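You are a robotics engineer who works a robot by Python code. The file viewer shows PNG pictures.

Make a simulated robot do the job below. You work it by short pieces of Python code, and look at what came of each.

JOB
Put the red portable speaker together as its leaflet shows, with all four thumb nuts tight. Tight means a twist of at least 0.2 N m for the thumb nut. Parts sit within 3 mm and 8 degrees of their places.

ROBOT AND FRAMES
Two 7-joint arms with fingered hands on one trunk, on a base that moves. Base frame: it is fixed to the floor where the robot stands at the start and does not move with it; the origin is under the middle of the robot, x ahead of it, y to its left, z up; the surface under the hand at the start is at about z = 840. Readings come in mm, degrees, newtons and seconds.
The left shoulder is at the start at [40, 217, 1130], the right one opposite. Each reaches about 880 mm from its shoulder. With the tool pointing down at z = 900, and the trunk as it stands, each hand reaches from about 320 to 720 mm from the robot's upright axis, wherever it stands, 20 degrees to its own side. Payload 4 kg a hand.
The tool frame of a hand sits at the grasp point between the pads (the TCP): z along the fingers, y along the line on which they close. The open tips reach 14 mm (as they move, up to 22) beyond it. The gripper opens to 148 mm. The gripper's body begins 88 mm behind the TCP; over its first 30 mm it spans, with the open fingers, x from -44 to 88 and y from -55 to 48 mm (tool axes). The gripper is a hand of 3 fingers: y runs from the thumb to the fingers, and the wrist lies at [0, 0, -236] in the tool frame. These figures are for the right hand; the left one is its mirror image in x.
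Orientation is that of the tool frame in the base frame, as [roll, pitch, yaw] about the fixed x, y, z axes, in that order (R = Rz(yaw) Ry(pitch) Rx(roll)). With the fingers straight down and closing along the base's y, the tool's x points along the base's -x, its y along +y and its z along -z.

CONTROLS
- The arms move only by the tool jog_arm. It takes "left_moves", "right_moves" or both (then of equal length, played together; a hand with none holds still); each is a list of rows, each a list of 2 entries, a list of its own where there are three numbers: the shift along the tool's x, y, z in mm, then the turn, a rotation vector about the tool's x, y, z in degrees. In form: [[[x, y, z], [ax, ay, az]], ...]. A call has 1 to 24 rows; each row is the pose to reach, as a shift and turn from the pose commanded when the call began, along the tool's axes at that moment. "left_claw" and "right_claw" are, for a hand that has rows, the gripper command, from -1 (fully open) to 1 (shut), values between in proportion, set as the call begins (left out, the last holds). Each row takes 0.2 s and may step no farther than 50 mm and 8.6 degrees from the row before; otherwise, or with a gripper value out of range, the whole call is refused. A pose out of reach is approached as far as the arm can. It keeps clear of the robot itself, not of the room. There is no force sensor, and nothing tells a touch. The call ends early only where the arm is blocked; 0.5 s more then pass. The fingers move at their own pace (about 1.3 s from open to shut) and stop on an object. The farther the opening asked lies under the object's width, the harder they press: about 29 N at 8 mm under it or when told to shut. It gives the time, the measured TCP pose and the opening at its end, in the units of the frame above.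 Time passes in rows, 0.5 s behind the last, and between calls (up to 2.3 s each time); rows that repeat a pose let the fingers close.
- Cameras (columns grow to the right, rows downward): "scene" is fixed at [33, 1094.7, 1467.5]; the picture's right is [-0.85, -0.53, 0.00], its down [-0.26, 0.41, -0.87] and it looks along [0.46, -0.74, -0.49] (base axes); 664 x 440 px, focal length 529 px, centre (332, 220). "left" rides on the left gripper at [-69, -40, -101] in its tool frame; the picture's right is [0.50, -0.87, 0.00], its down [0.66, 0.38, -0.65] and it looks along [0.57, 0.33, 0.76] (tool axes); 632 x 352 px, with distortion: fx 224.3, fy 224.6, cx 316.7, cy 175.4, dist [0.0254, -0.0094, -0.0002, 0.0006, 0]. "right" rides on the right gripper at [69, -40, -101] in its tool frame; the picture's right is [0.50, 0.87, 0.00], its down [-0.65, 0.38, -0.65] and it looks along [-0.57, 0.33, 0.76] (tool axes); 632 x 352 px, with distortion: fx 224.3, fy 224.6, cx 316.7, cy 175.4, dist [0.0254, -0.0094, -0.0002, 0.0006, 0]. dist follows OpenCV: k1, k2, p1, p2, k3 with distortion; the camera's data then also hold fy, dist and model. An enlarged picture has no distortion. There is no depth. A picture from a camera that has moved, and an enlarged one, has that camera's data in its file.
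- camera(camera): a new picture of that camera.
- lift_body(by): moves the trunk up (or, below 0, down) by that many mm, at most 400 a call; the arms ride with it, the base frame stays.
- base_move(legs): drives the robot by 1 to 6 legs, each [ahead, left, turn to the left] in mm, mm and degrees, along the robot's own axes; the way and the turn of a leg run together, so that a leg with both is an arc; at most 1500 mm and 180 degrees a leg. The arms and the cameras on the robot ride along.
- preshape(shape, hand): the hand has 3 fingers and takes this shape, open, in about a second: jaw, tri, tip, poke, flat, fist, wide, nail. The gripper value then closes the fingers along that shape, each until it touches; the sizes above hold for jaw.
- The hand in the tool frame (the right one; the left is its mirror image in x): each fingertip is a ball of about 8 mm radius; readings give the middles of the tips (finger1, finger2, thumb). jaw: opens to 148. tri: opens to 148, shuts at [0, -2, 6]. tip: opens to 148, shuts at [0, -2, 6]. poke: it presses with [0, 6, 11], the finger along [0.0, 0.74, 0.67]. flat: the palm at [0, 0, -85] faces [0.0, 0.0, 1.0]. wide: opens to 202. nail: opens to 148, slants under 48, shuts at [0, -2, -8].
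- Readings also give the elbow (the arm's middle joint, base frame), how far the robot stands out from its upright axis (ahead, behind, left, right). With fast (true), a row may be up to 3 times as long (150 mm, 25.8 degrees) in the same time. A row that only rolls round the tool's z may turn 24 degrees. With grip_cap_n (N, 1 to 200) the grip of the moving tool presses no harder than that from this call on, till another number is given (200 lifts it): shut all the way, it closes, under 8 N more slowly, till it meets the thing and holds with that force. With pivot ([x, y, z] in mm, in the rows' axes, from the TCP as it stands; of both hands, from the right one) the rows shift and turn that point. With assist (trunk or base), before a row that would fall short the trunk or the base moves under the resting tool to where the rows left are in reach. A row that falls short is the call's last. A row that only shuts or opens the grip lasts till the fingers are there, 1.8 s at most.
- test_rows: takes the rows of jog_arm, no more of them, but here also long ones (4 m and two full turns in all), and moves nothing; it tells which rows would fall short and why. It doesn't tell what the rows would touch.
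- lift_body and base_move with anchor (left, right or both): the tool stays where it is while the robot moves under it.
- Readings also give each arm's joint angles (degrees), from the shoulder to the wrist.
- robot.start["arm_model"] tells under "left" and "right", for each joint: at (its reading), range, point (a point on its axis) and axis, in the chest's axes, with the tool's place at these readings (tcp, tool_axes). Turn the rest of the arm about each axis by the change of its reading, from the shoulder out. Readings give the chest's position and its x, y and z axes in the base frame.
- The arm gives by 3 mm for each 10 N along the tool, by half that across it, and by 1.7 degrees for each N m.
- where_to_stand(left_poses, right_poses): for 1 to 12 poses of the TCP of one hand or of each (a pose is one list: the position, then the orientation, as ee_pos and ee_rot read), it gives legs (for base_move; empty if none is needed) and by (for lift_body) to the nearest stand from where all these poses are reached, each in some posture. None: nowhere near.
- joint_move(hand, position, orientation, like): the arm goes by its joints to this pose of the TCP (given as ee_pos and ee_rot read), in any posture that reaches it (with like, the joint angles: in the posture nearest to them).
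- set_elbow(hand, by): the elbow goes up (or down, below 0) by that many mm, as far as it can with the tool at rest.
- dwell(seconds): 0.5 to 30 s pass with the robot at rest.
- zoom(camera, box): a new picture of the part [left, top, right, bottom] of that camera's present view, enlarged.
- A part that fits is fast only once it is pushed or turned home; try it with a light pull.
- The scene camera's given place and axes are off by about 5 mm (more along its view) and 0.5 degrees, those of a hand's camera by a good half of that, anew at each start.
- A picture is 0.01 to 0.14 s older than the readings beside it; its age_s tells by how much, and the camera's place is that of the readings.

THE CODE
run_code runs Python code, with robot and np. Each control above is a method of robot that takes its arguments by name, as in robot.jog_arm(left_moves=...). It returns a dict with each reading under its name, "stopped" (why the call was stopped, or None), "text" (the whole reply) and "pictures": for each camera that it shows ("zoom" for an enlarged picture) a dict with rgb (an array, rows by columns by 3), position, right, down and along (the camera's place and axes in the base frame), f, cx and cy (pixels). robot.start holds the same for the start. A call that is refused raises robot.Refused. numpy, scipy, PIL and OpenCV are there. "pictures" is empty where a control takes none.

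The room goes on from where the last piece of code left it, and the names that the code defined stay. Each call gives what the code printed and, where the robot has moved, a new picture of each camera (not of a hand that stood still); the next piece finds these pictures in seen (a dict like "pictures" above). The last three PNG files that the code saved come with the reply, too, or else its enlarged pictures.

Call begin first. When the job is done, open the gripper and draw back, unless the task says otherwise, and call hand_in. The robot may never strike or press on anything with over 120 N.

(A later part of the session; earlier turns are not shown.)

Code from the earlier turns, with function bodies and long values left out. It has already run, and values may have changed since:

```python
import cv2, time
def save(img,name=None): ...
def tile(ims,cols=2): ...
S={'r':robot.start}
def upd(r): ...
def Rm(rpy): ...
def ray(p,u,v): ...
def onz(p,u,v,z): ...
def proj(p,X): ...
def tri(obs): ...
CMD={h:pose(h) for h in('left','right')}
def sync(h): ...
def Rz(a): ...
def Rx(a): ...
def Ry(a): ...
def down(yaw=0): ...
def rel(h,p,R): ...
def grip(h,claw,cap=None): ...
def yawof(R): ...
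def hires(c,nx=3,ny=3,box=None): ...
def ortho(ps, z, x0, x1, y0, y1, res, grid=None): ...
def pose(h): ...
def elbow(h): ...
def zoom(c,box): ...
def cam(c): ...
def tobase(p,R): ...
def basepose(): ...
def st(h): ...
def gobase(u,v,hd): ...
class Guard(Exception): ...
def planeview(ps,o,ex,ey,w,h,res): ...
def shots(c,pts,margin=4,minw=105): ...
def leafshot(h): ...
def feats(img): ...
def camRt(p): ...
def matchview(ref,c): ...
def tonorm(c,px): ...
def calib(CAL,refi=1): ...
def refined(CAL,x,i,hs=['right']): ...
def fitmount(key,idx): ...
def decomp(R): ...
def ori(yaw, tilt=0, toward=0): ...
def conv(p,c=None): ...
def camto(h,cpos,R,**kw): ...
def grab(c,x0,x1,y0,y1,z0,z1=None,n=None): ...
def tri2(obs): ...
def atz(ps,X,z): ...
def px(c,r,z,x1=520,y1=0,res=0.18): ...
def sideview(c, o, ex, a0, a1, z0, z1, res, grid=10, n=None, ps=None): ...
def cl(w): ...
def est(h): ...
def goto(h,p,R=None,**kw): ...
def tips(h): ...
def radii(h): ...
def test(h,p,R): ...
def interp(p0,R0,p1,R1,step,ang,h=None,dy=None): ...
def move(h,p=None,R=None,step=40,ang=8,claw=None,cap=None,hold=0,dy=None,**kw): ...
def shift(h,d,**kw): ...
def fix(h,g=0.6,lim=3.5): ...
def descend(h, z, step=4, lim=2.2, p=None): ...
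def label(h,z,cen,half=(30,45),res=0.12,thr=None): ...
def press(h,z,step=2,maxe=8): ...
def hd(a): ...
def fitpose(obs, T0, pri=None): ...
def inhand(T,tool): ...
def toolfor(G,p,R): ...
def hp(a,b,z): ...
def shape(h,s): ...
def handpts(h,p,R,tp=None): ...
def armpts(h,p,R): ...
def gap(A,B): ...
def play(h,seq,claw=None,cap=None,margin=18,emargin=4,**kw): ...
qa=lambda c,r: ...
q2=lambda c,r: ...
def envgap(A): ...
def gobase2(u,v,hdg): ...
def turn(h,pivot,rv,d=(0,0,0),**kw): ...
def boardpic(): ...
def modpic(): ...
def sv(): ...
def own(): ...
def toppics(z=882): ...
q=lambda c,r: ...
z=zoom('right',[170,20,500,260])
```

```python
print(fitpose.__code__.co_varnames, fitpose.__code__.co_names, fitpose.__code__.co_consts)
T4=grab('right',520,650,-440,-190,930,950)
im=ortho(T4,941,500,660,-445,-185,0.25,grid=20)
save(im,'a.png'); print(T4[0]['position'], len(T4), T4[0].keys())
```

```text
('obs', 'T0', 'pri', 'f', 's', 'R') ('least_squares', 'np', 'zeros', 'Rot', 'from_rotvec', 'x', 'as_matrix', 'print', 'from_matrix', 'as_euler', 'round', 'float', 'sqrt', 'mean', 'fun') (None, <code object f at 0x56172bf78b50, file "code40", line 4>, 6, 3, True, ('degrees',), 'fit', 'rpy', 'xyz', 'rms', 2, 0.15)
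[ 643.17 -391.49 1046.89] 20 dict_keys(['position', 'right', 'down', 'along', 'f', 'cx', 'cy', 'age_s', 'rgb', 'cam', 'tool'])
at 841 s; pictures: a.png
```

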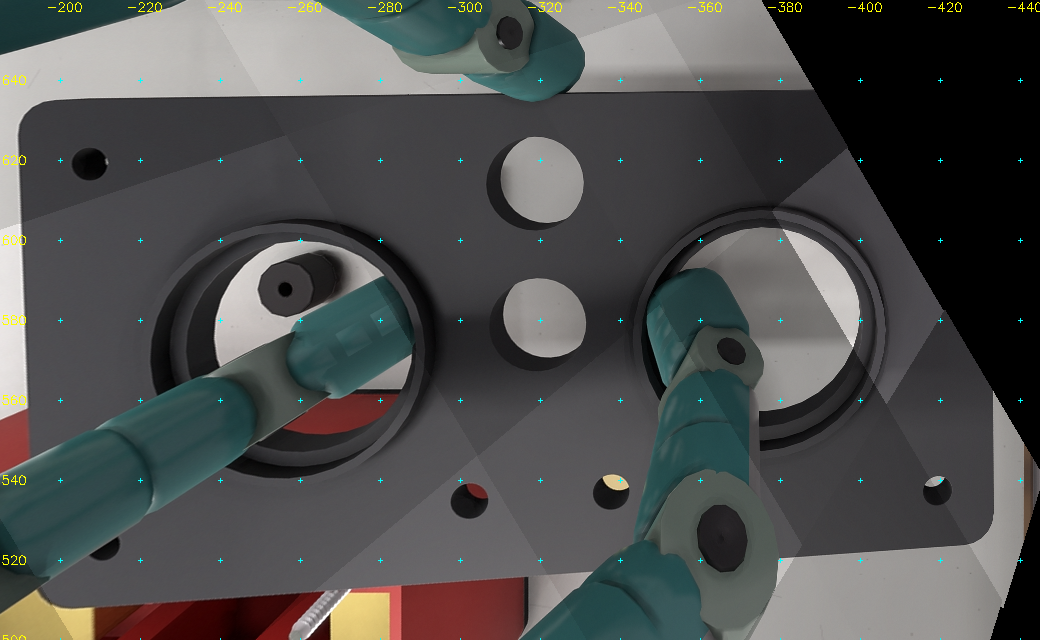

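```python
from scipy.optimize import least_squares
from scipy.spatial.transform import Rotation as Rot
def fit6(obs,p0,R0=np.eye(3)):
    # obs: (campos, point on ray, model point)
    def f(x):
        R=Rot.from_rotvec(x[3:]).as_matrix()@R0; out=[]
        for c,X,m in obs:
            d=np.asarray(X,float)-c; d/=np.linalg.norm(d)
            q=x[:3]+R@np.asarray(m,float)-c
            out+=list(q-d*(q@d))
        return np.array(out)
    s=least_squares(f,np.r_[p0,0,0,0]); R=Rot.from_rotvec(s.x[3:]).as_matrix()@R0
    print('p',s.x[:3].round(2),'rpy',Rot.from_matrix(R).as_euler('xyz',degrees=True).round(2),'res',np.linalg.norm(s.fun.reshape(-1,3),axis=1).round(2))
    return s.x[:3],R
BM={'LB':(45.3,101.1,0),'LF':(-45.3,101.1,0),'RF':(-45.3,-101.1,0),'RB':(45.3,-101.1,0),'SL':(-39.5,17,0),'SR':(-39.5,-17,0),'P':(3.4,0,0),'T':(39,0,0)}
def O(T,z,u1,v1,res,d): return [(T[0]['position'],np.array([u1-r*res,v1-c*res,z]),BM[k]) for k,(c,r) in d.items()]
ob=O(T4,941,660,-185,0.25,{'LB':(90,164),'LF':(103,544),'RF':(937,491),'SL':(469,500.5),'SR':(611,492),'P':(538,324.5),'T':(535,183.5)})
pb,Rb=fit6(ob,[579,-319,941])
print(T4[0]['tool'])
```

```text
p [ 575.53 -319.77  941.28] rpy [ 3.12 -0.88  0.33] res [0.31 0.18 0.32 0.32 0.37 0.13 0.21]
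(array([ 603.78, -318.72,  946.52]), array([[ 0.01, -1.  ,  0.  ],
       [-1.  , -0.01,  0.  ],
       [-0.  , -0.  , -1.  ]]))
at 841 s; pictures: none, as the robot has not moved
```

```python
tp,tR=T4[0]['tool']
GB=(tR.T@(pb-tp), tR.T@Rb)   # baffle in tool frame
def toolB(p,R,G=None):
    G=G or GB
    Rt=R@G[1].T
    return np.asarray(p,float)-Rt@G[0], Rt
p1,R1=toolB([424.4,-128.3,965],Rz(-0.2))
print(p1, decomp(R1) if 'decomp' in globals() else '')
print(test('right',p1,R1))
move('right',[590,-310,972],step=12)
move('right',p1,R1,step=18,ang=2,hold=1)
st('right'); print(radii('right'))
```

```text
[ 452.73 -127.25  969.75] (array([-0.05,  0.01,  0.  ]), np.float64(89.93560748970447))
every row is in reach
right fingertips at the last pose, as now bent (base frame): [[397.0, -235.0, 964.0], [409.0, -167.0, 960.0], [461.0, -211.0, 962.0]]
right pos [ 452.57 -128.36  968.2 ] yaw 89.9 err [-0.16 -1.11 -1.55] [ 0.05  0.14 -0.06] open 63.5 j [104.1, 58.6, -93.0, 117.0, -121.7, 120.8, 17.0] elb [ 282. -335. 1178.]
[41.4 41.9 37.9]
at 847 s; pictures: scene, right
```

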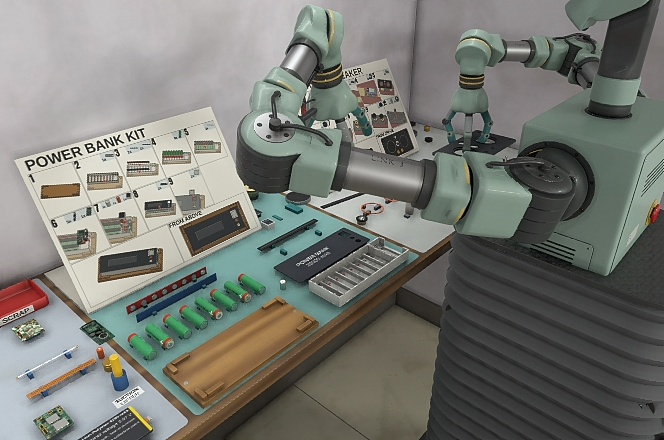

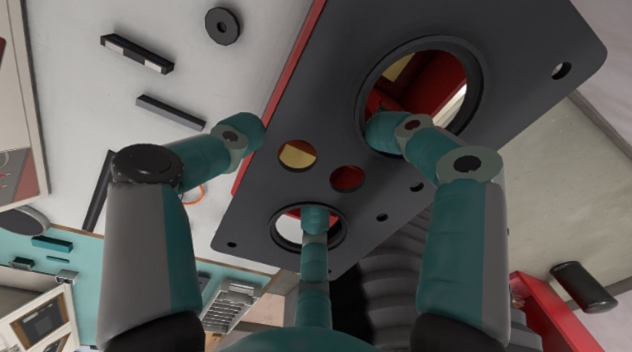

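```python
camto('left',[410,215,1045],ori(120,15,-90))
st('left')
p2,R2=toolB([424.4,-128.3,940],Rz(-0.2))
move('right',p2,R2,step=10,hold=1)
st('right'); print(radii('right'))
TL=grab('left',355,495,-250,0,895,945)
a=ortho(TL,916.5,345,505,-260,20,0.25,grid=20)
save(a,'a.png'); print(TL[0]['position'])
```

```text
left pos [411.03 104.87 964.7 ] yaw 120.9 err [ 1.57 -0.29 -0.41] [ 0.38 -0.15  0.11] open 146.9 j [89.9, 11.1, -76.4, 113.8, -122.2, 106.8, 99.2] elb [ 441.  435. 1133.]
right pos [ 453.09 -127.86  943.6 ] yaw 90.0 err [ 0.36 -0.61 -1.15] [-0.35 -0.16  0.05] open 63.5 j [100.7, 58.9, -93.3, 118.2, -123.4, 117.8, 19.4] elb [ 282. -334. 1166.]
[41.4 41.9 37.9]
[ 412.19  212.66 1045.15]
at 850 s; pictures: scene, right, left, a.png
```

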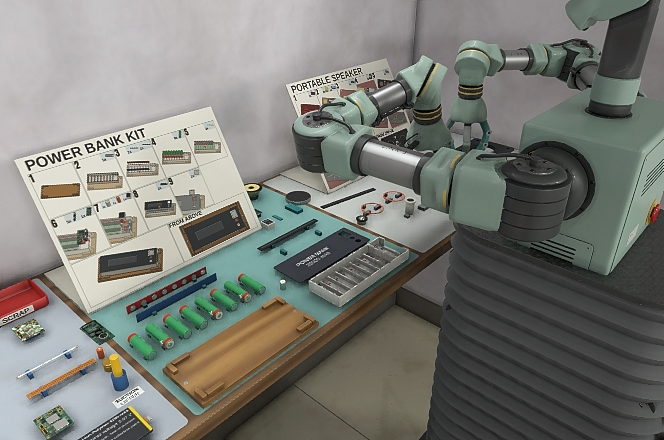

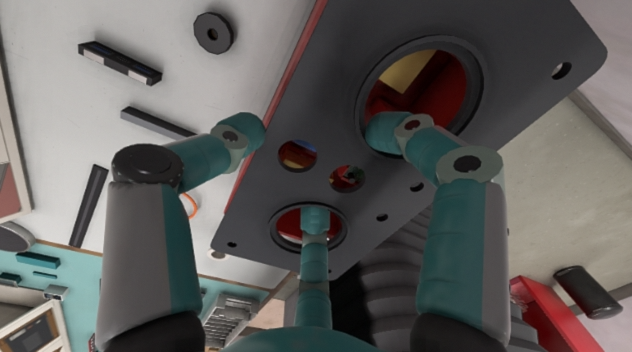

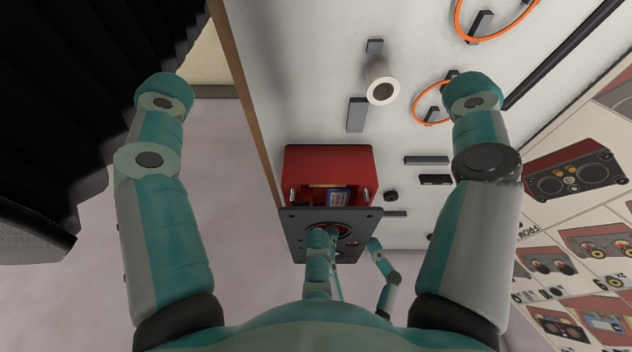

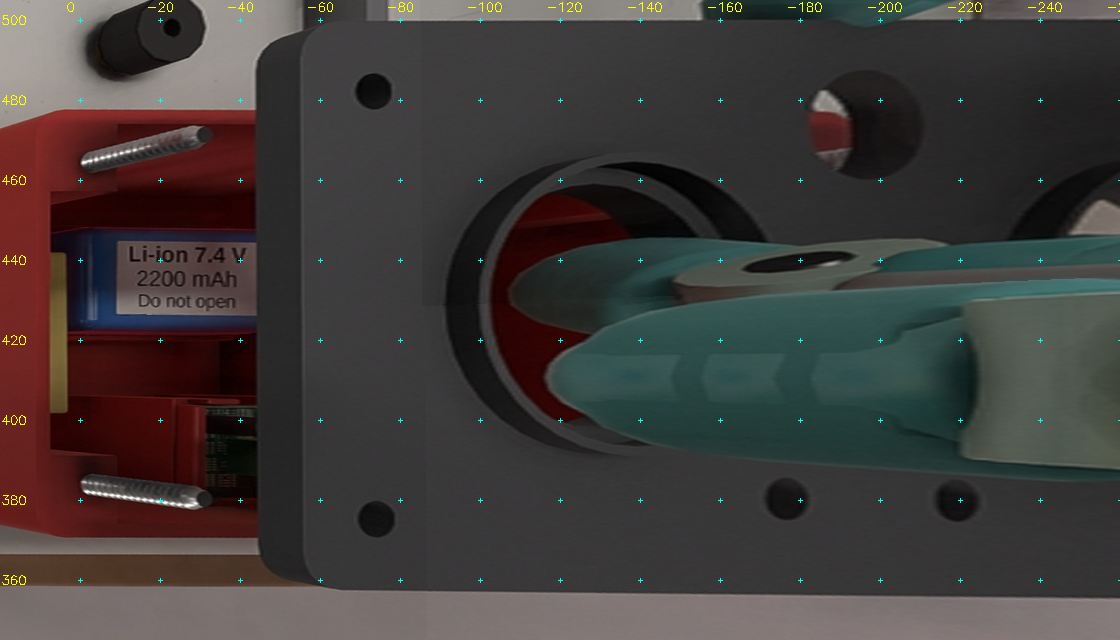

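```python
obL=O(TL,916.5,505,20,0.25,{'LB':(374,91),'LF':(377,519),'SL':(787,499),'SR':(957,500),'T':(866,125)})
fit6(obL,[424,-128,940])
T5=grab('right',360,490,-250,-10,930,950)
im=ortho(T5,939,345,505,-260,10,0.25,grid=20)
save(im,'a.png'); print(T5[0]['position'],T5[0]['tool'])
```

```text
p [ 424.94 -130.63  937.41] rpy [-0.58  0.53 -0.79] res [0.02 0.05 0.22 0.17 0.02]
[ 492.8  -195.08 1047.11] (array([ 452.72, -128.13,  943.02]), array([[-0.  , -1.  , -0.01],
       [-1.  ,  0.  , -0.06],
       [ 0.06,  0.01, -1.  ]]))
at 850 s; pictures: a.png
```

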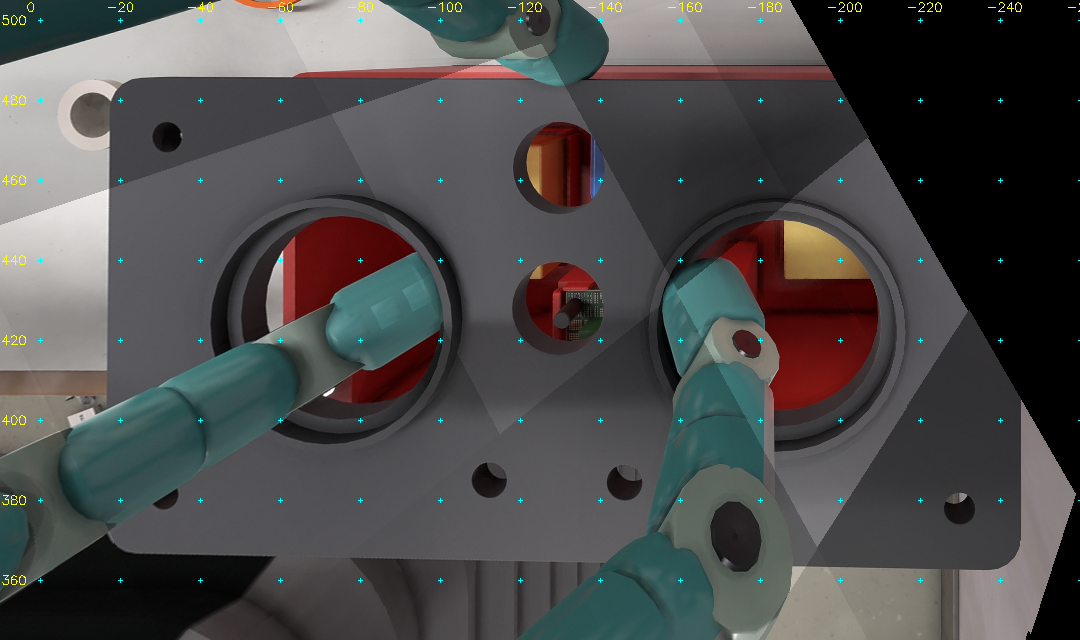

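```python
ob=O(T5,939,505,10,0.25,{'LB':(167,137),'LF':(163,495),'RF':(959,508),'SL':(489,480),'SR':(624,482.5),'P':(558,308),'T':(558,168)})
pb,Rb=fit6(ob,[424,-128,940])
c=T5[0]['position']; X=np.array([505-320*.25,10-562*.25,939]); print('shaft',c+(X-c)*(916.5-c[2])/(X[2]-c[2]))
for k in BM: print(k,(pb+Rb@np.array(BM[k])).round(1))
```

```text
p [ 423.95 -128.96  938.16] rpy [-0.68  0.2  -0.35] res [0.44 0.18 0.37 0.32 0.37 0.12 0.31]
shaft [ 410.89 -117.06  916.5 ]
LB [469.9 -28.1 936.8]
LF [379.3 -27.6 937.1]
RF [ 378.  -229.8  939.5]
RB [ 468.6 -230.3  939.2]
SL [ 384.6 -111.7  938.1]
SR [ 384.3 -145.7  938.5]
P [ 427.3 -129.   938.1]
T [ 462.9 -129.2  938. ]
at 850 s; pictures: none, as the robot has not moved
```

```python
turn('right',pb,np.array([0.6,-0.2,0.15]),d=(0.2,0.4,-14.5),step=5,hold=1)
st('right'); print(radii('right'))
TL=grab('left',355,495,-150,0,895,930)
a=ortho(TL,916.5,345,505,-160,20,0.2,grid=20)
save(a,'a.png'); print(TL[0]['position'])
```

```text
right pos [ 453.05 -127.06  928.2 ] yaw 89.9 err [ 0.15 -0.21 -2.17] [-0.15  0.14 -0.2 ] open 63.5 j [98.3, 59.4, -93.0, 118.5, -123.7, 115.4, 20.5] elb [ 283. -337. 1157.]
[41.4 41.9 37.9]
[ 412.08  212.74 1045.25]
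at 851 s; pictures: scene, right, a.png
```

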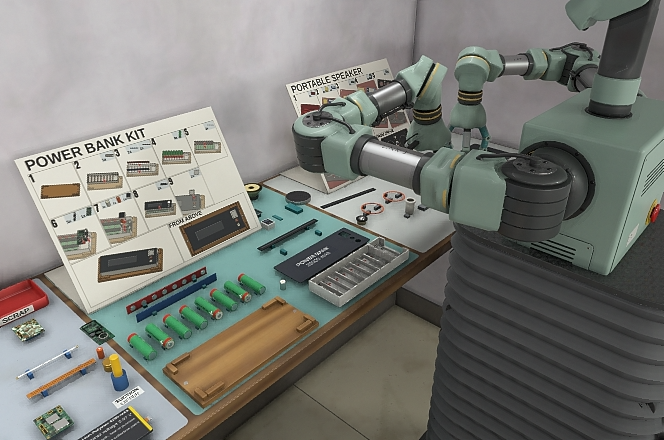

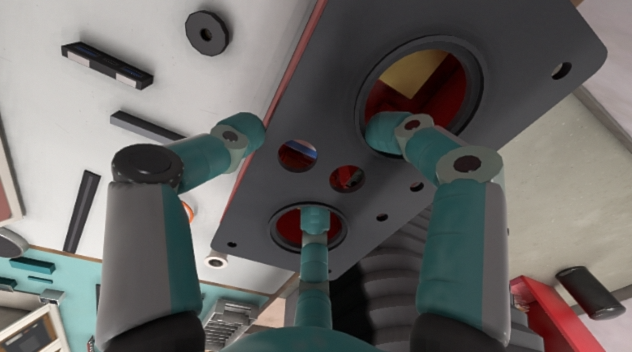

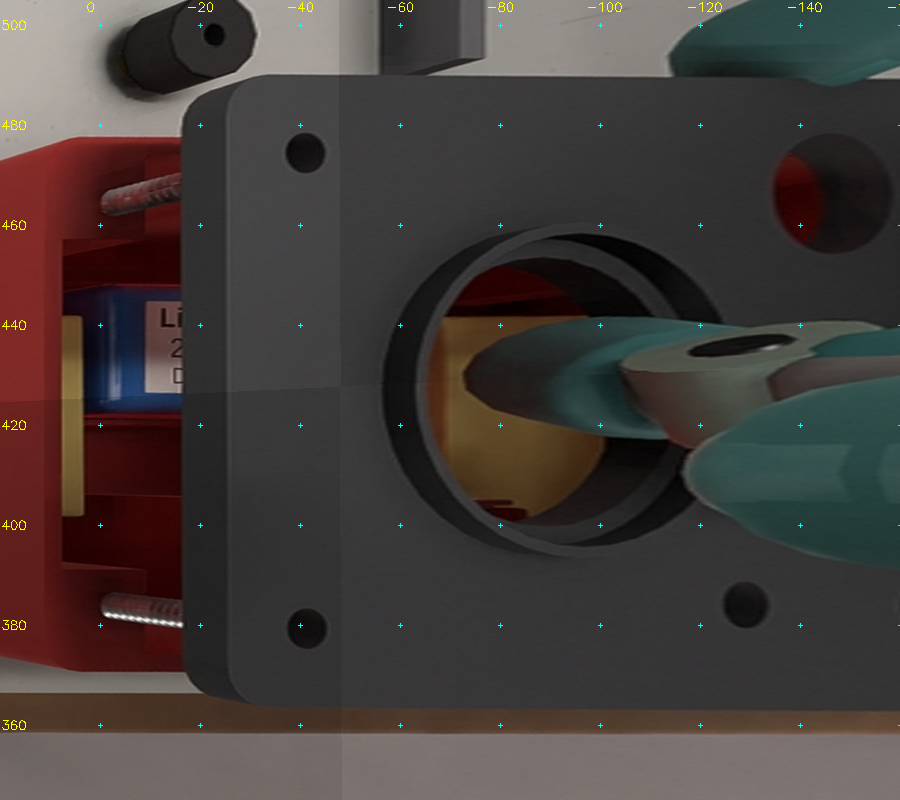

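```python
shift('right',[0,-0.3,-7],step=2,hold=1)
st('right'); print(radii('right'))
TL=grab('left',355,495,-150,0,895,930)
a=ortho(TL,916.5,345,505,-160,20,0.25,grid=20)
T5=grab('right',360,490,-250,-10,905,925)
im=ortho(T5,916,345,505,-260,10,0.3,grid=20)
save(a,'a.png'); save(im,'b.png')
```

```text
right pos [ 452.94 -128.2   921.2 ] yaw 89.9 err [ 0.04 -1.05 -2.17] [-0.15  0.14 -0.2 ] open 63.5 j [97.4, 59.6, -93.1, 118.6, -124.1, 114.5, 20.8] elb [ 281. -339. 1153.]
[41.4 41.9 37.9]
at 852 s; pictures: scene, right, a.png, b.png
```

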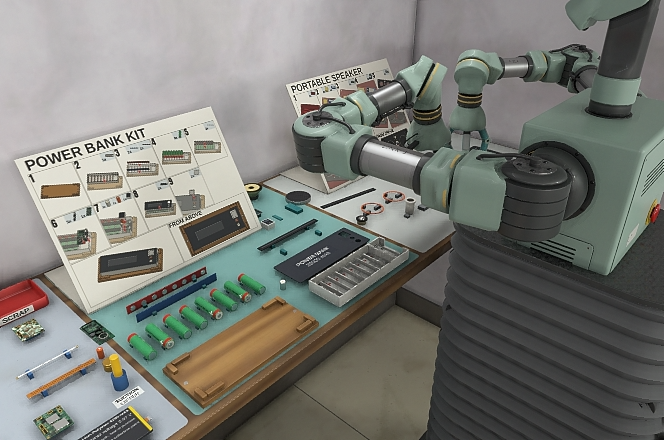

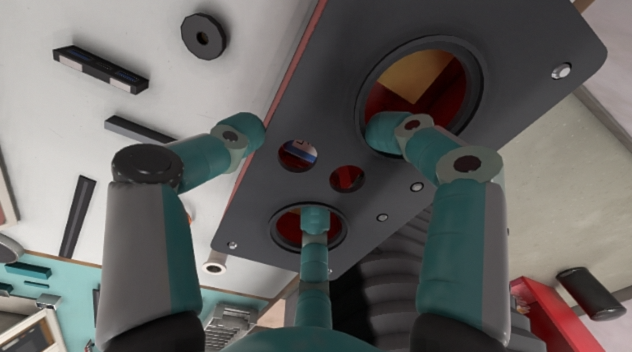

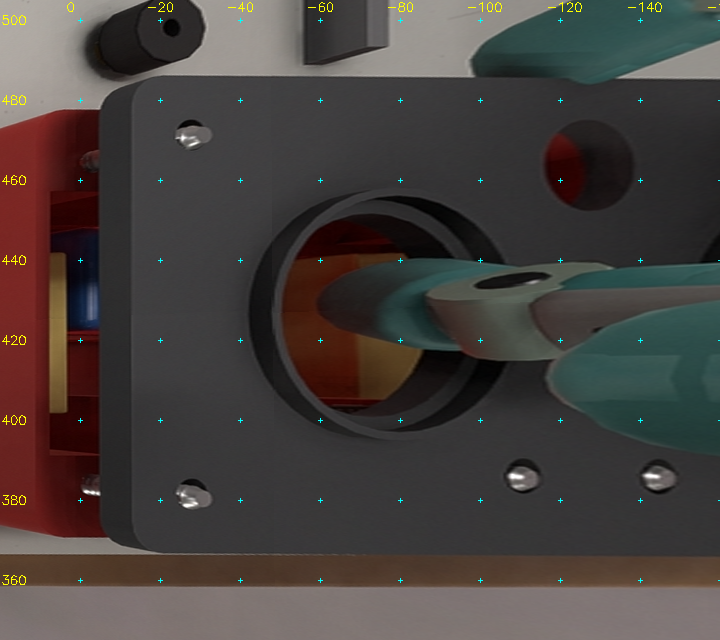

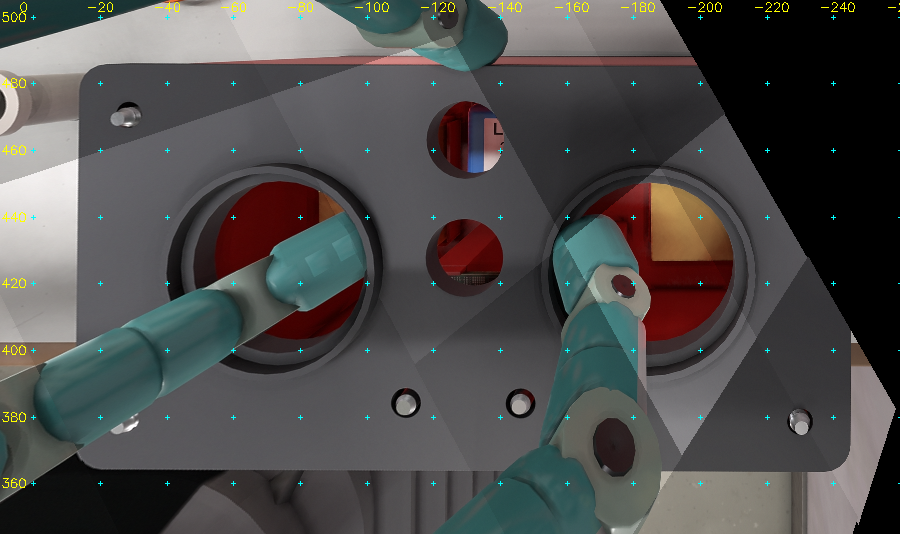

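```python
shift('right',[-0.4,0,-8],step=2,hold=1)
st('right')
shift('right',[0,0,-3],step=1,hold=2)
st('right'); print(radii('right'))
TL=grab('left',355,495,-150,0,885,920)
a=ortho(TL,904.4,345,505,-160,20,0.25,grid=20)
T5=grab('right',360,490,-250,-10,895,920)
im=ortho(T5,904.4,345,505,-260,10,0.3,grid=20)
save(a,'a.png'); save(im,'b.png')
```

```text
right pos [ 452.9  -128.51  912.5 ] yaw 89.9 err [ 0.39 -1.36 -2.87] [-0.15  0.14 -0.2 ] open 63.5 j [96.3, 59.7, -93.2, 118.8, -124.6, 113.6, 21.4] elb [ 283. -338. 1147.]
right pos [ 454.08 -128.91  910.5 ] yaw 90.0 err [ 1.58 -1.76 -1.87] [-0.15  0.14 -0.1 ] open 63.5 j [95.9, 59.7, -93.3, 118.8, -124.7, 113.2, 21.6] elb [ 283. -338. 1147.]
[41.4 41.  37.9]
at 855 s; pictures: scene, right, a.png, b.png
```

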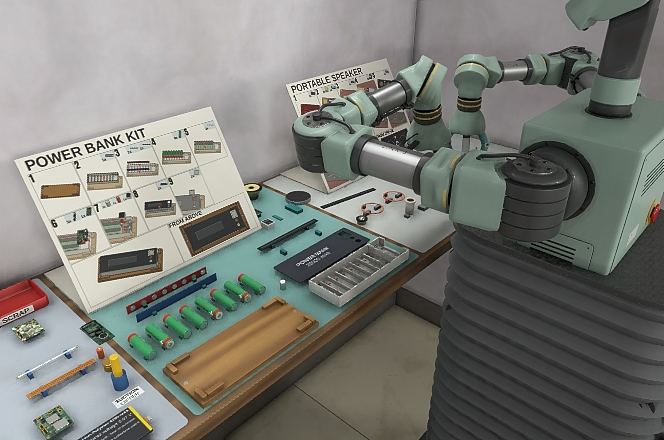

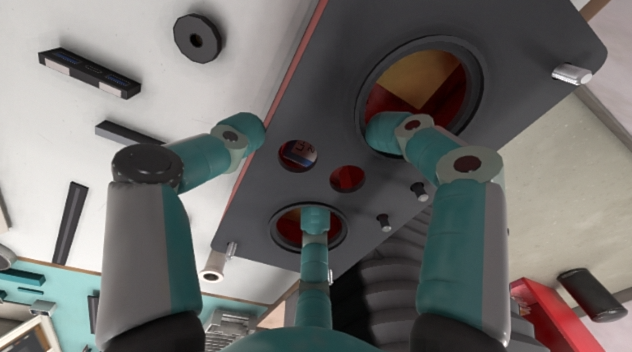

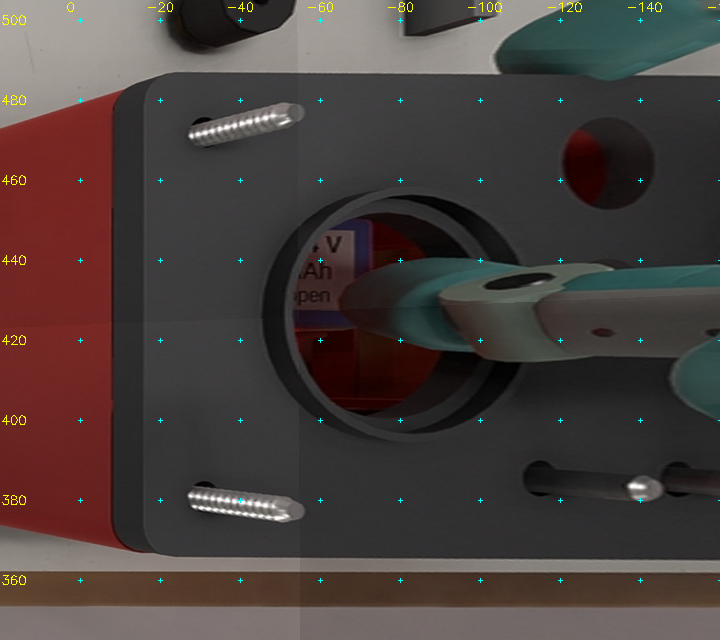

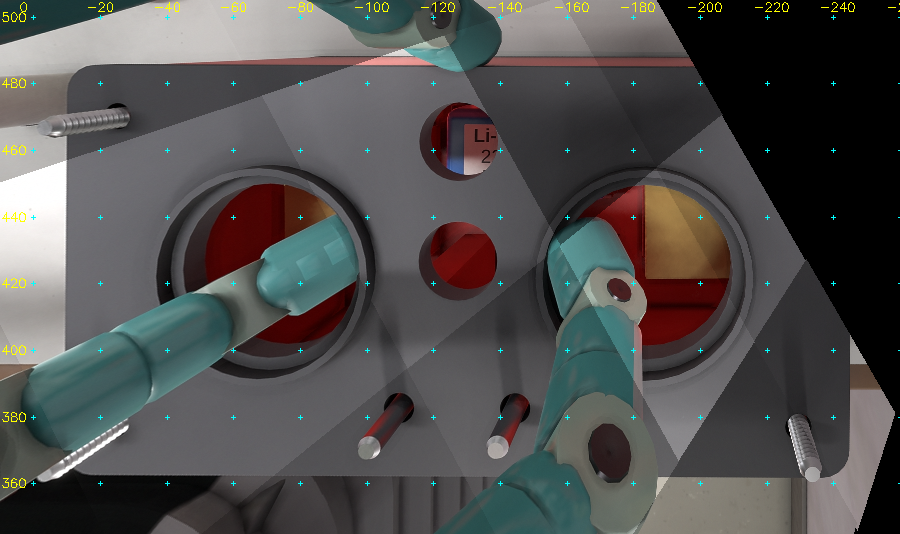

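```python
shift('right',[-0.8,0,-0.8],step=1,hold=1)
grip('right',cl(84),cap=11)
shift('right',[-2,0,0])
st('right'); print(radii('right'))
shift('right',[0,0,30],step=8)
move('right',[440,-150,985],down(90),claw=-1)
st('right')
TL=grab('left',355,495,-250,0,885,920)
a=ortho(TL,904.4,345,505,-260,20,0.3,grid=20)
T5=grab('right',360,490,-250,-10,895,920)
im=ortho(T5,904.4,345,505,-260,10,0.3,grid=20)
save(a,'a.png'); save(im,'b.png')
```

```text
right pos [ 450.56 -128.51  909.4 ] yaw 90.0 err [ 0.86 -1.36 -2.17] [-0.15  0.14 -0.1 ] open 84.2 j [95.8, 59.9, -93.2, 119.4, -124.8, 113.2, 22.0] elb [ 282. -340. 1145.]
[49.6 50.4 50.8]
right pos [ 441.14 -151.09  983.7 ] yaw 90.1 err [ 1.14 -1.09 -1.3 ] [-0.1 -0.1  0.1] open 146.9 j [105.7, 64.3, -91.3, 117.9, -120.0, 121.5, 12.5] elb [ 250. -353. 1177.]
at 860 s; pictures: scene, right, a.png, b.png
```

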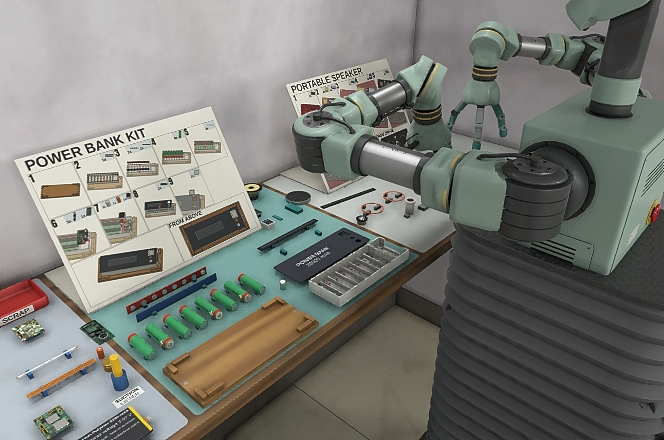

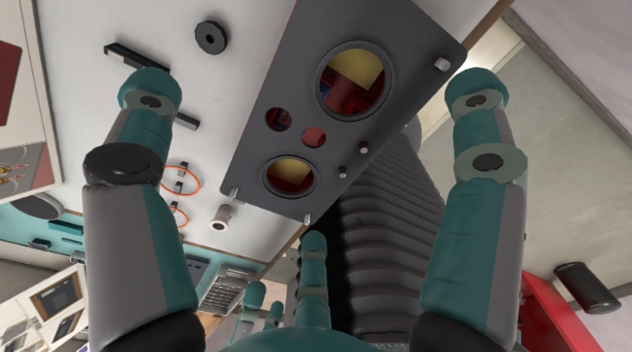

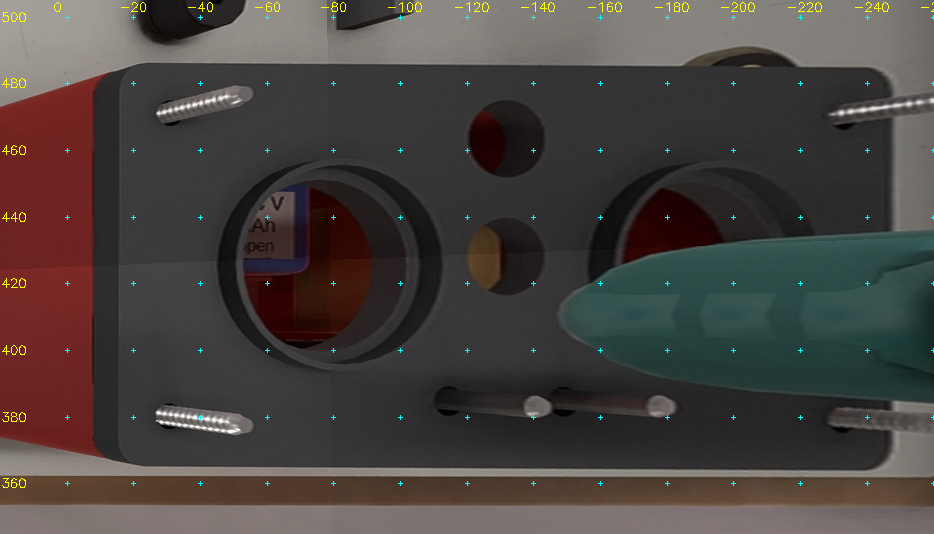

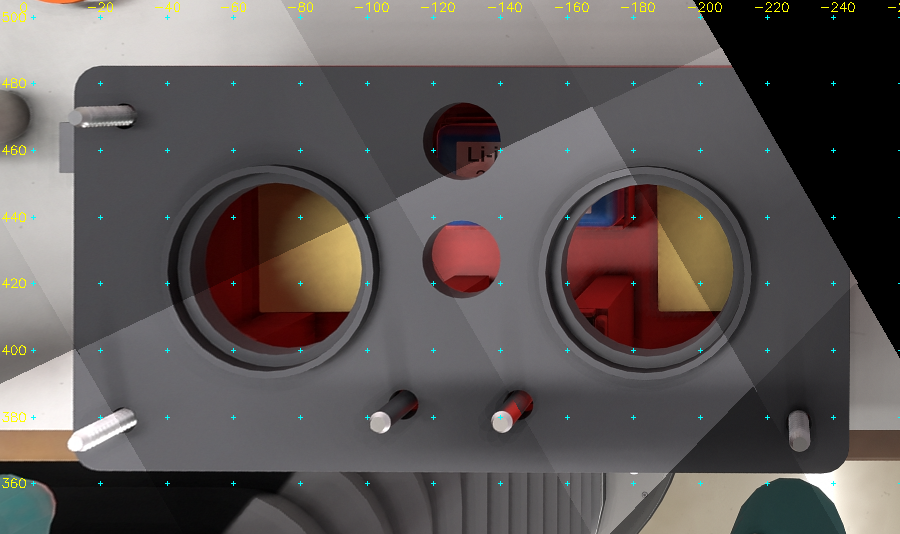

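```python
a=sideview('left',(548,-140),np.array([1,0,0.]),-25,25,830,880,0.1,grid=5)
save(a,'a.png')
Tn=grab('right',525,570,-165,-115,839,860)
b=ortho(Tn,850,520,575,-170,-110,0.1,grid=10)
save(b,'b.png'); print(Tn[0]['position'])
import os; print([f for f in os.listdir('.') if f.endswith('png')])
```

```text
[ 478.99 -223.54 1083.94]
['im0080.png', 'im0062.png', 'im0066.png', 'im0059.png', 'im0082.png', 'im0045.png', 'im0088.png', 'im0012.png', 'im0046.png', 'im0092.png', 'im0081.png', 'im0038.png', 'im0071.png', 'im0070.png', 'im0011.png', 'im0042.png', 'im0102.png', 'im0099.png', 'im0033.png', 'im0050.png', 'im0005.png', 'im0073.png', 'im0034.png', 'im0085.png', 'im0061.png', 'im0075.png', 'im0032.png', 'im0086.png', 'im0052.png', 'im0072.png', 'im0079.png', 'im0010.png', 'im0074.png', 'im0083.png', 'im0095.png', 'a.png', 'im0001.png', 'im0008.png', 'im0089.png', 'im0015.png', 'im0076.png', 'im0104.png', 'im0019.png', 'im0093.png', 'im0036.png', 'im0060.png', 'im0035.png', 'im0043.png', 'im0063.png', 'im0090.png', 'im0058.png', 'im0018.png', 'im0023.png', 'im0022.png', 'im0025.png', 'im0026.png', 'im0091.png', 'im0094.png', 'im0048.png', 'im0101.png', 'im0014.png', 'im0029.png', 'im0009.png', 'im0006.png', 'im0024.png', 'im0049.png', 'im0021.png', 'im0098.png', 'im0044.png', 'im0097.png', 'im0041.png', 'im0053.png', 'im0055.png', 'im0030.png', 'im0096.png', 'im0054.png', 'im0056.png', 'im0100.png', 'im0040.png', 'im0069.png', 'im0103.png', 'im0031.png', 'im0027.png', 'im0016.png', 'im0003.png', 'im0002.png', 'im0068.png', 'im0064.png', 'im0087.png', 'im0047.png', 'im0077.png', 'im0067.png', 'im0078.png', 'im0013.png', 'im0037.png', 'im0057.png', 'im0084.png', 'im0004.png', 'im0039.png', 'im0065.png', 'im0017.png', 'im0051.png', 'im0105.png', 'im0007.png', 'im0020.png',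 'b.png', 'im0028.png']
at 860 s; pictures: a.png, b.png
```

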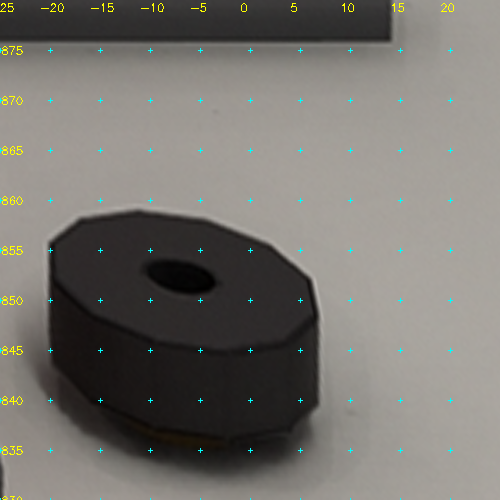

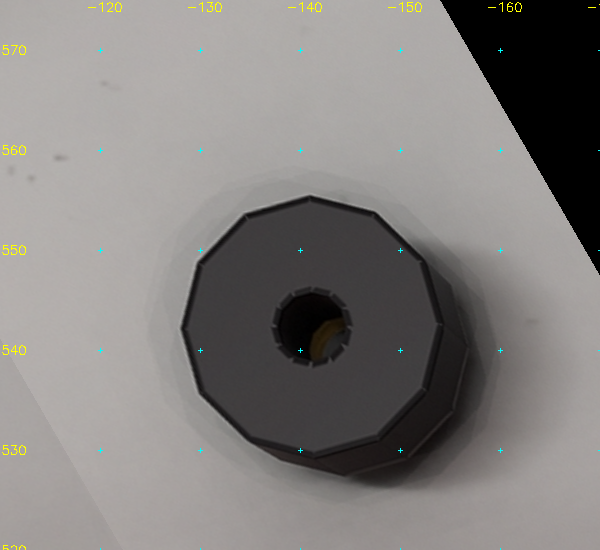

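```python
shift('left',[0,120,40])
move('right',[470,-130,1010],down(30))
camto('right',[450,-110,1110],ori(-20,25,10))
st('right')
im=hires('right',3,2,box=[130,60,500,300])
print(type(im))
save(im,'a.png')
```

```text
right pos [ 566.76  -91.88 1054.1 ] yaw -22.3 err [0.81 0.34 0.3 ] [-0.41  0.03  0.04] open 147.9 j [93.7, 52.8, -66.9, 110.7, -138.0, 119.2, 124.7] elb [ 314. -314. 1156.]
<class 'list'>
Traceback (most recent call last):
  File "code120", line 7, in <module>
    save(im,'a.png')
    ~~~~^^^^^^^^^^^^
  File "code2", line 8, in save
    Image.fromarray(np.ascontiguousarray(img).astype(np.uint8)).save(fn)
                    ~~~~~~~~~~~~~~~~~~~~~~~~~~~~~~~~^^^^^^^^^^
TypeError: int() argument must be a string, a bytes-like object or a real number, not 'dict'
at 866 s; pictures: scene, right, left, 2244_zoom.png, 2245_zoom.png, 2246_zoom.png
```

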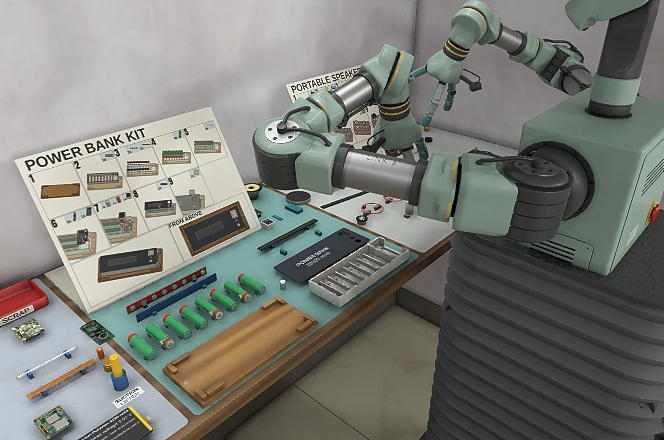

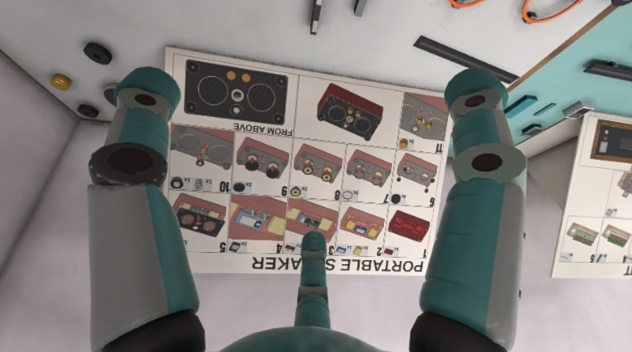

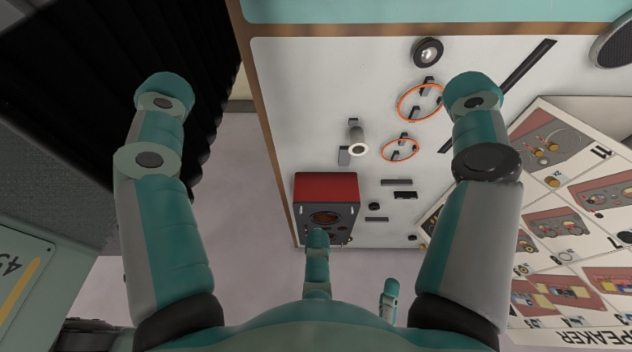

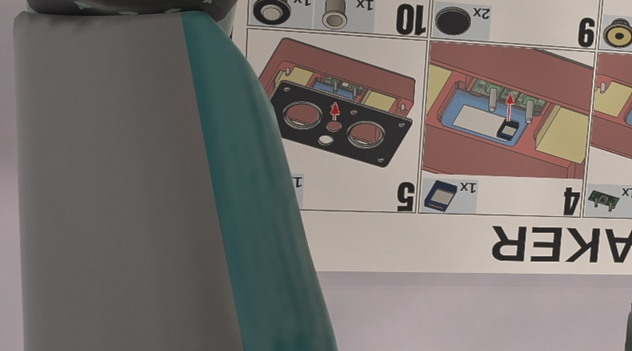

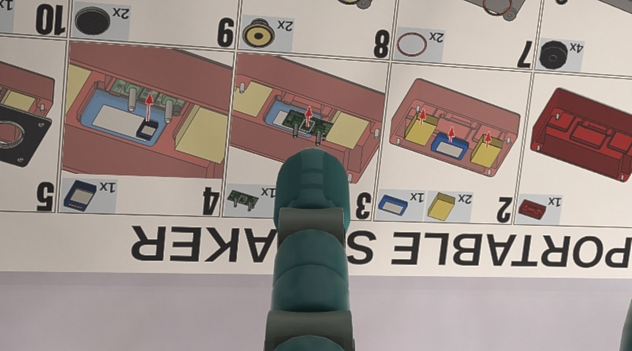

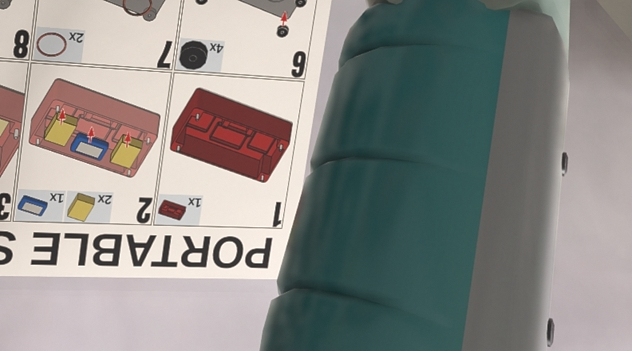

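```python
bx=[[340,140,450,202],[230,135,345,199],[165,120,275,182],[345,85,455,147],[175,52,305,124],[300,75,400,131]]
ims=[zoom('right',b)['rgb'][::-1,::-1] for b in bx]
ims=[cv2.resize(i,(632,352)) for i in ims]
save(np.vstack([np.hstack(ims[0:2]),np.hstack(ims[2:4]),np.hstack(ims[4:6])]),'a.png')
```

```text
at 866 s; pictures: a.png
```

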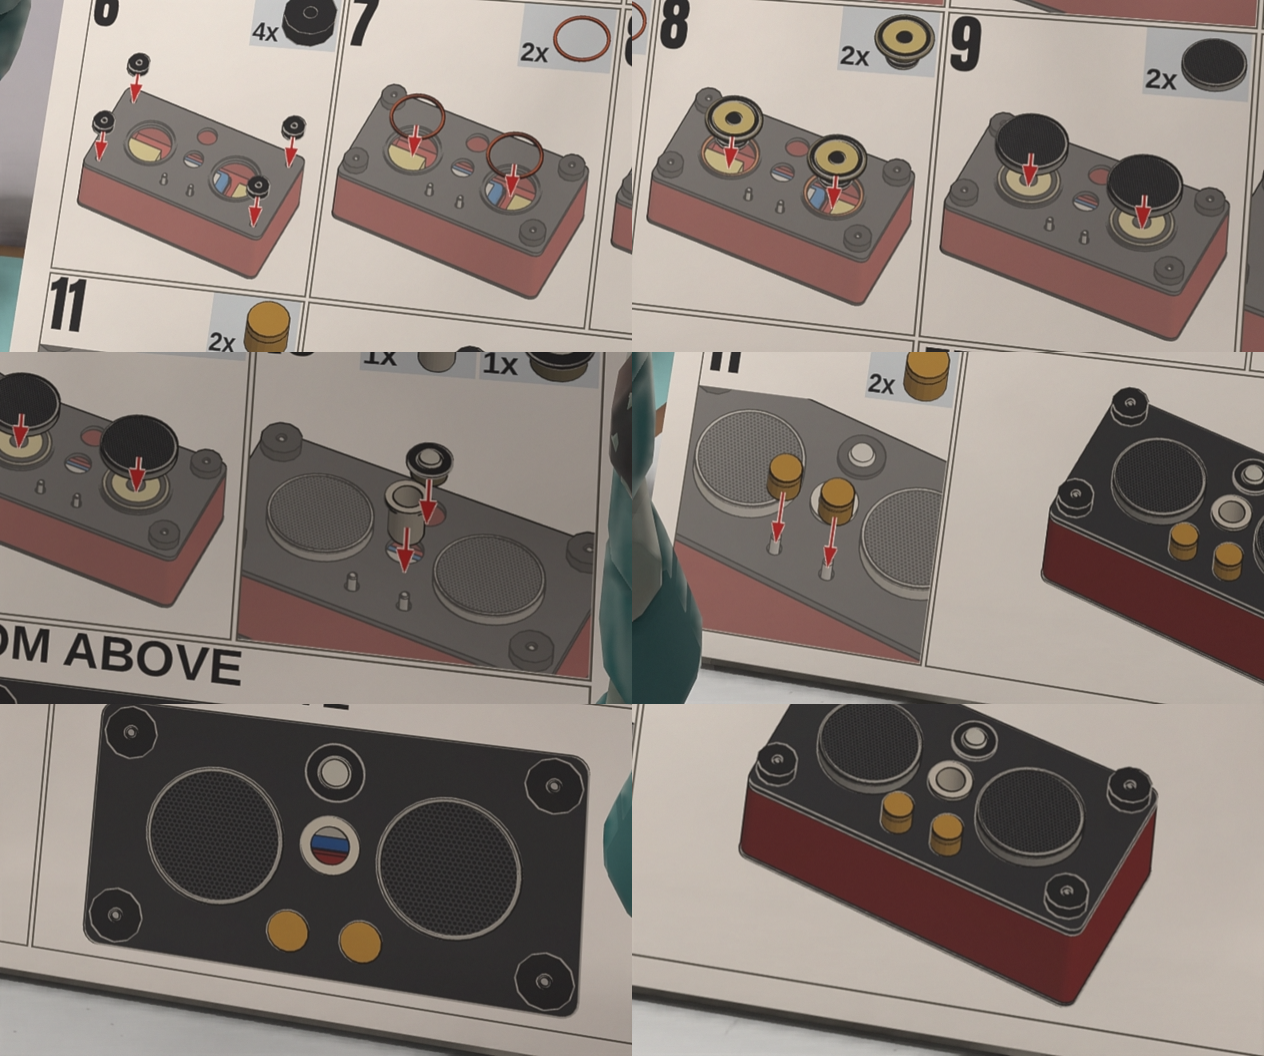

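```python
move('right',[530,-140,1010],down(30))
move('right',[542,-141.3,950],down(90),claw=cl(42),cap=10)
move('right',[542,-141.3,885],down(90),step=20,hold=1)
fix('right'); st('right'); print(radii('right'))
def look(h,u,v,z,half=30,res=0.1,grid=10,name='a.png',z0=None):
    T=grab(h,u-half*0.8,u+half*0.8,v-half*0.8,v+half*0.8,z-3 if z0 is None else z0,z+3)
    im=ortho(T,z,u-half,u+half,v-half,v+half,res,grid=grid)
    if name: save(im,name)
    return T,im
T,im=look('right',540,-140,852.5); print(T[0]['position'],T[0]['tool'][0])
```

```text
right pos [ 543.66 -141.65  883.4 ] yaw 90.1 err [ 1.14 -0.19 -0.32] [-0.08 -0.03  0.04] open 41.7 j [92.9, 52.6, -95.1, 96.7, -122.2, 105.5, 10.3] elb [ 320. -312. 1137.]
[29.  28.3 28.8]
[ 582.1  -213.94  983.58] [ 542.87 -141.57  882.86]
at 872 s; pictures: scene, right, a.png
```

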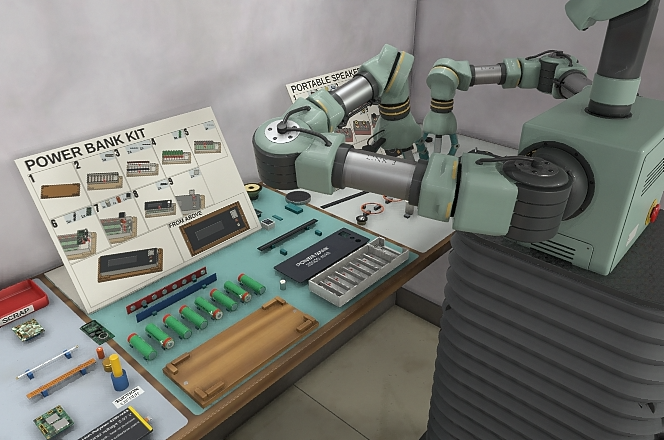

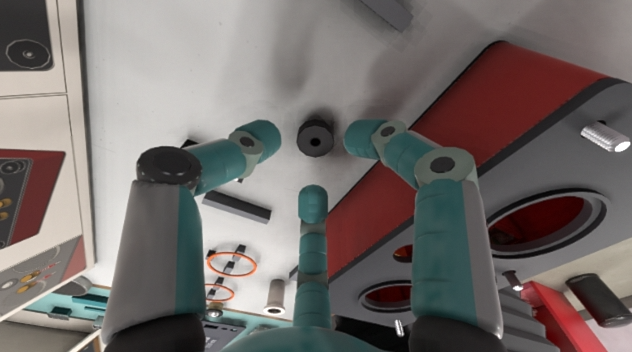

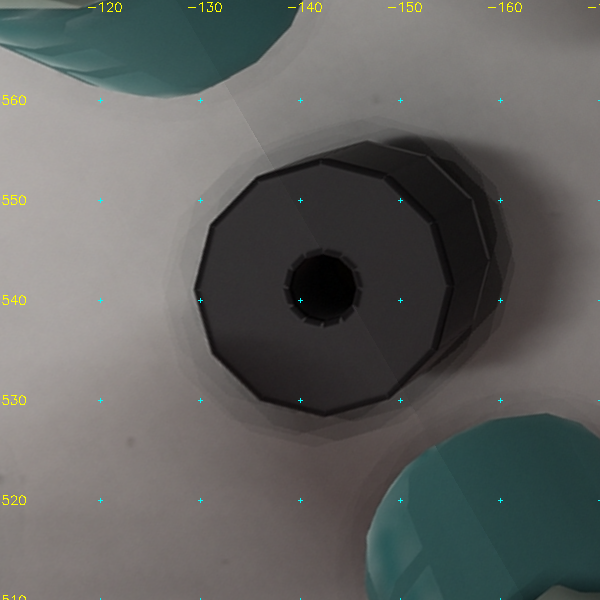

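```python
d=np.array([541.3,-142.3])-T[0]['tool'][0][:2]
p=CMD['right'][0].copy(); p[:2]+=d; p[2]=866
move('right',p,down(105),step=12)
descend('right',856.6,step=3)
grip('right',cl(14),cap=7); move('right',hold=3)
st('right'); print(radii('right'))
grip('right',cl(12),cap=12)
shift('right',[0,0,24],step=8,hold=1)
st('right'); print(radii('right'))
p,R=est('right')
T,im=look('right',541,-142,p[2]-4,half=25); print(T[0]['position'],T[0]['tool'][0],p[2]-4)
```

```text
descended [(863.6, 0.1), (861.3, -0.2), (859.0, -0.2), (856.6, -0.9)]
right pos [ 540.64 -142.99  855.8 ] yaw 104.7 err [-0.31 -0.8  -0.8 ] [-0.17  0.26 -0.3 ] open 22.3 j [90.7, 52.7, -96.8, 96.9, -121.7, 100.9, -2.2] elb [ 317. -311. 1126.]
[17.8 18.9 16.6]
right pos [ 542.35 -142.89  880.8 ] yaw 104.7 err [ 1.4 -0.7  0.2] [-0.17  0.26 -0.3 ] open 21.4 j [93.7, 52.9, -96.8, 97.0, -121.0, 103.8, -3.7] elb [ 312. -312. 1139.]
[17.8 18.5 16.9]
[ 597.71 -203.34  980.42] [ 541.17 -143.15  879.91] 875.9134340775538
at 878 s; pictures: scene, right, a.png
```

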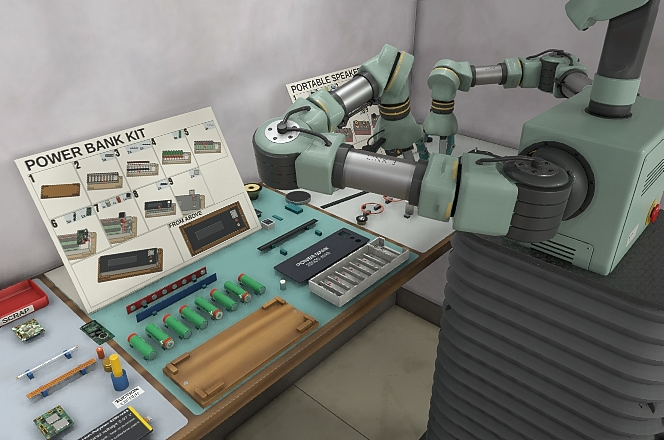

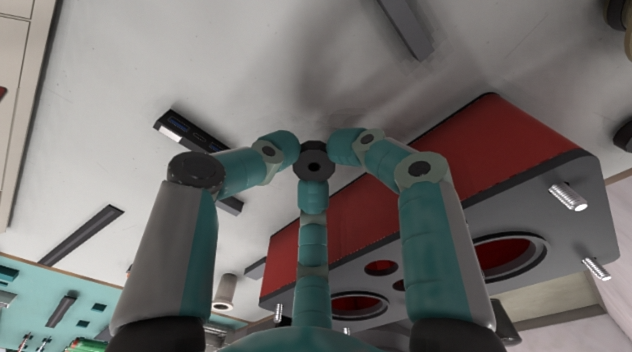

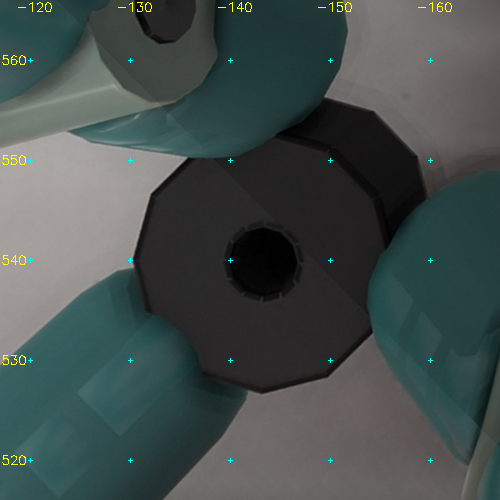

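```python
tp,tR=T[0]['tool']
NG=tR.T@(np.array([540.2,-143.5,876.3])-tp); print('nut top in tool',NG)
def nutpose(u,v,ztcp,yaw,G=None):
    G=NG if G is None else G
    R=down(yaw); o=R@G
    return np.array([u-o[0],v-o[1],ztcp]),R
shift('right',[0,0,75],step=25)
move('right',*nutpose(469.5,-229.5,955,85),step=25,hold=1); fix('right'); st('right')
Ta,ia=look('right',469.5,-229.5,916.5,half=20,name=None,grid=5,z0=900)
move('right',*nutpose(469.5,-229.5,955,245),ang=8,hold=1); fix('right'); st('right')
Tb,ib=look('right',469.5,-229.5,916.5,half=20,name=None,grid=5,z0=900)
save(np.hstack([ia,ib]),'a.png')
for T in (Ta,Tb): print(T[0]['position'],T[0]['tool'][0],T[0]['tool'][0]+T[0]['tool'][1]@NG)
```

```text
nut top in tool [0.09 1.01 3.62]
right pos [ 470.07 -229.97  954.4 ] yaw 85.2 err [ 0.11 -0.28 -0.22] [-0.11 -0.01  0.08] open 21.4 j [105.1, 69.1, -97.1, 105.8, -122.3, 116.9, 2.0] elb [ 226. -369. 1162.]
right pos [ 469.54 -228.64  955.6 ] yaw -114.9 err [0.6  0.83 0.43] [-0.04 -0.15  0.09] open 21.8 j [117.4, 68.1, -113.1, 106.4, -115.1, 108.6, -153.9] elb [ 223. -365. 1188.]
[ 502.13 -305.61 1054.95] [ 469.59 -229.8   954.37] [ 468.58 -229.8   950.75]
[ 463.97 -146.83 1055.44] [ 469.2  -229.68  955.29] [ 470.17 -230.04  951.68]
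at 886 s; pictures: scene, right, a.png
```

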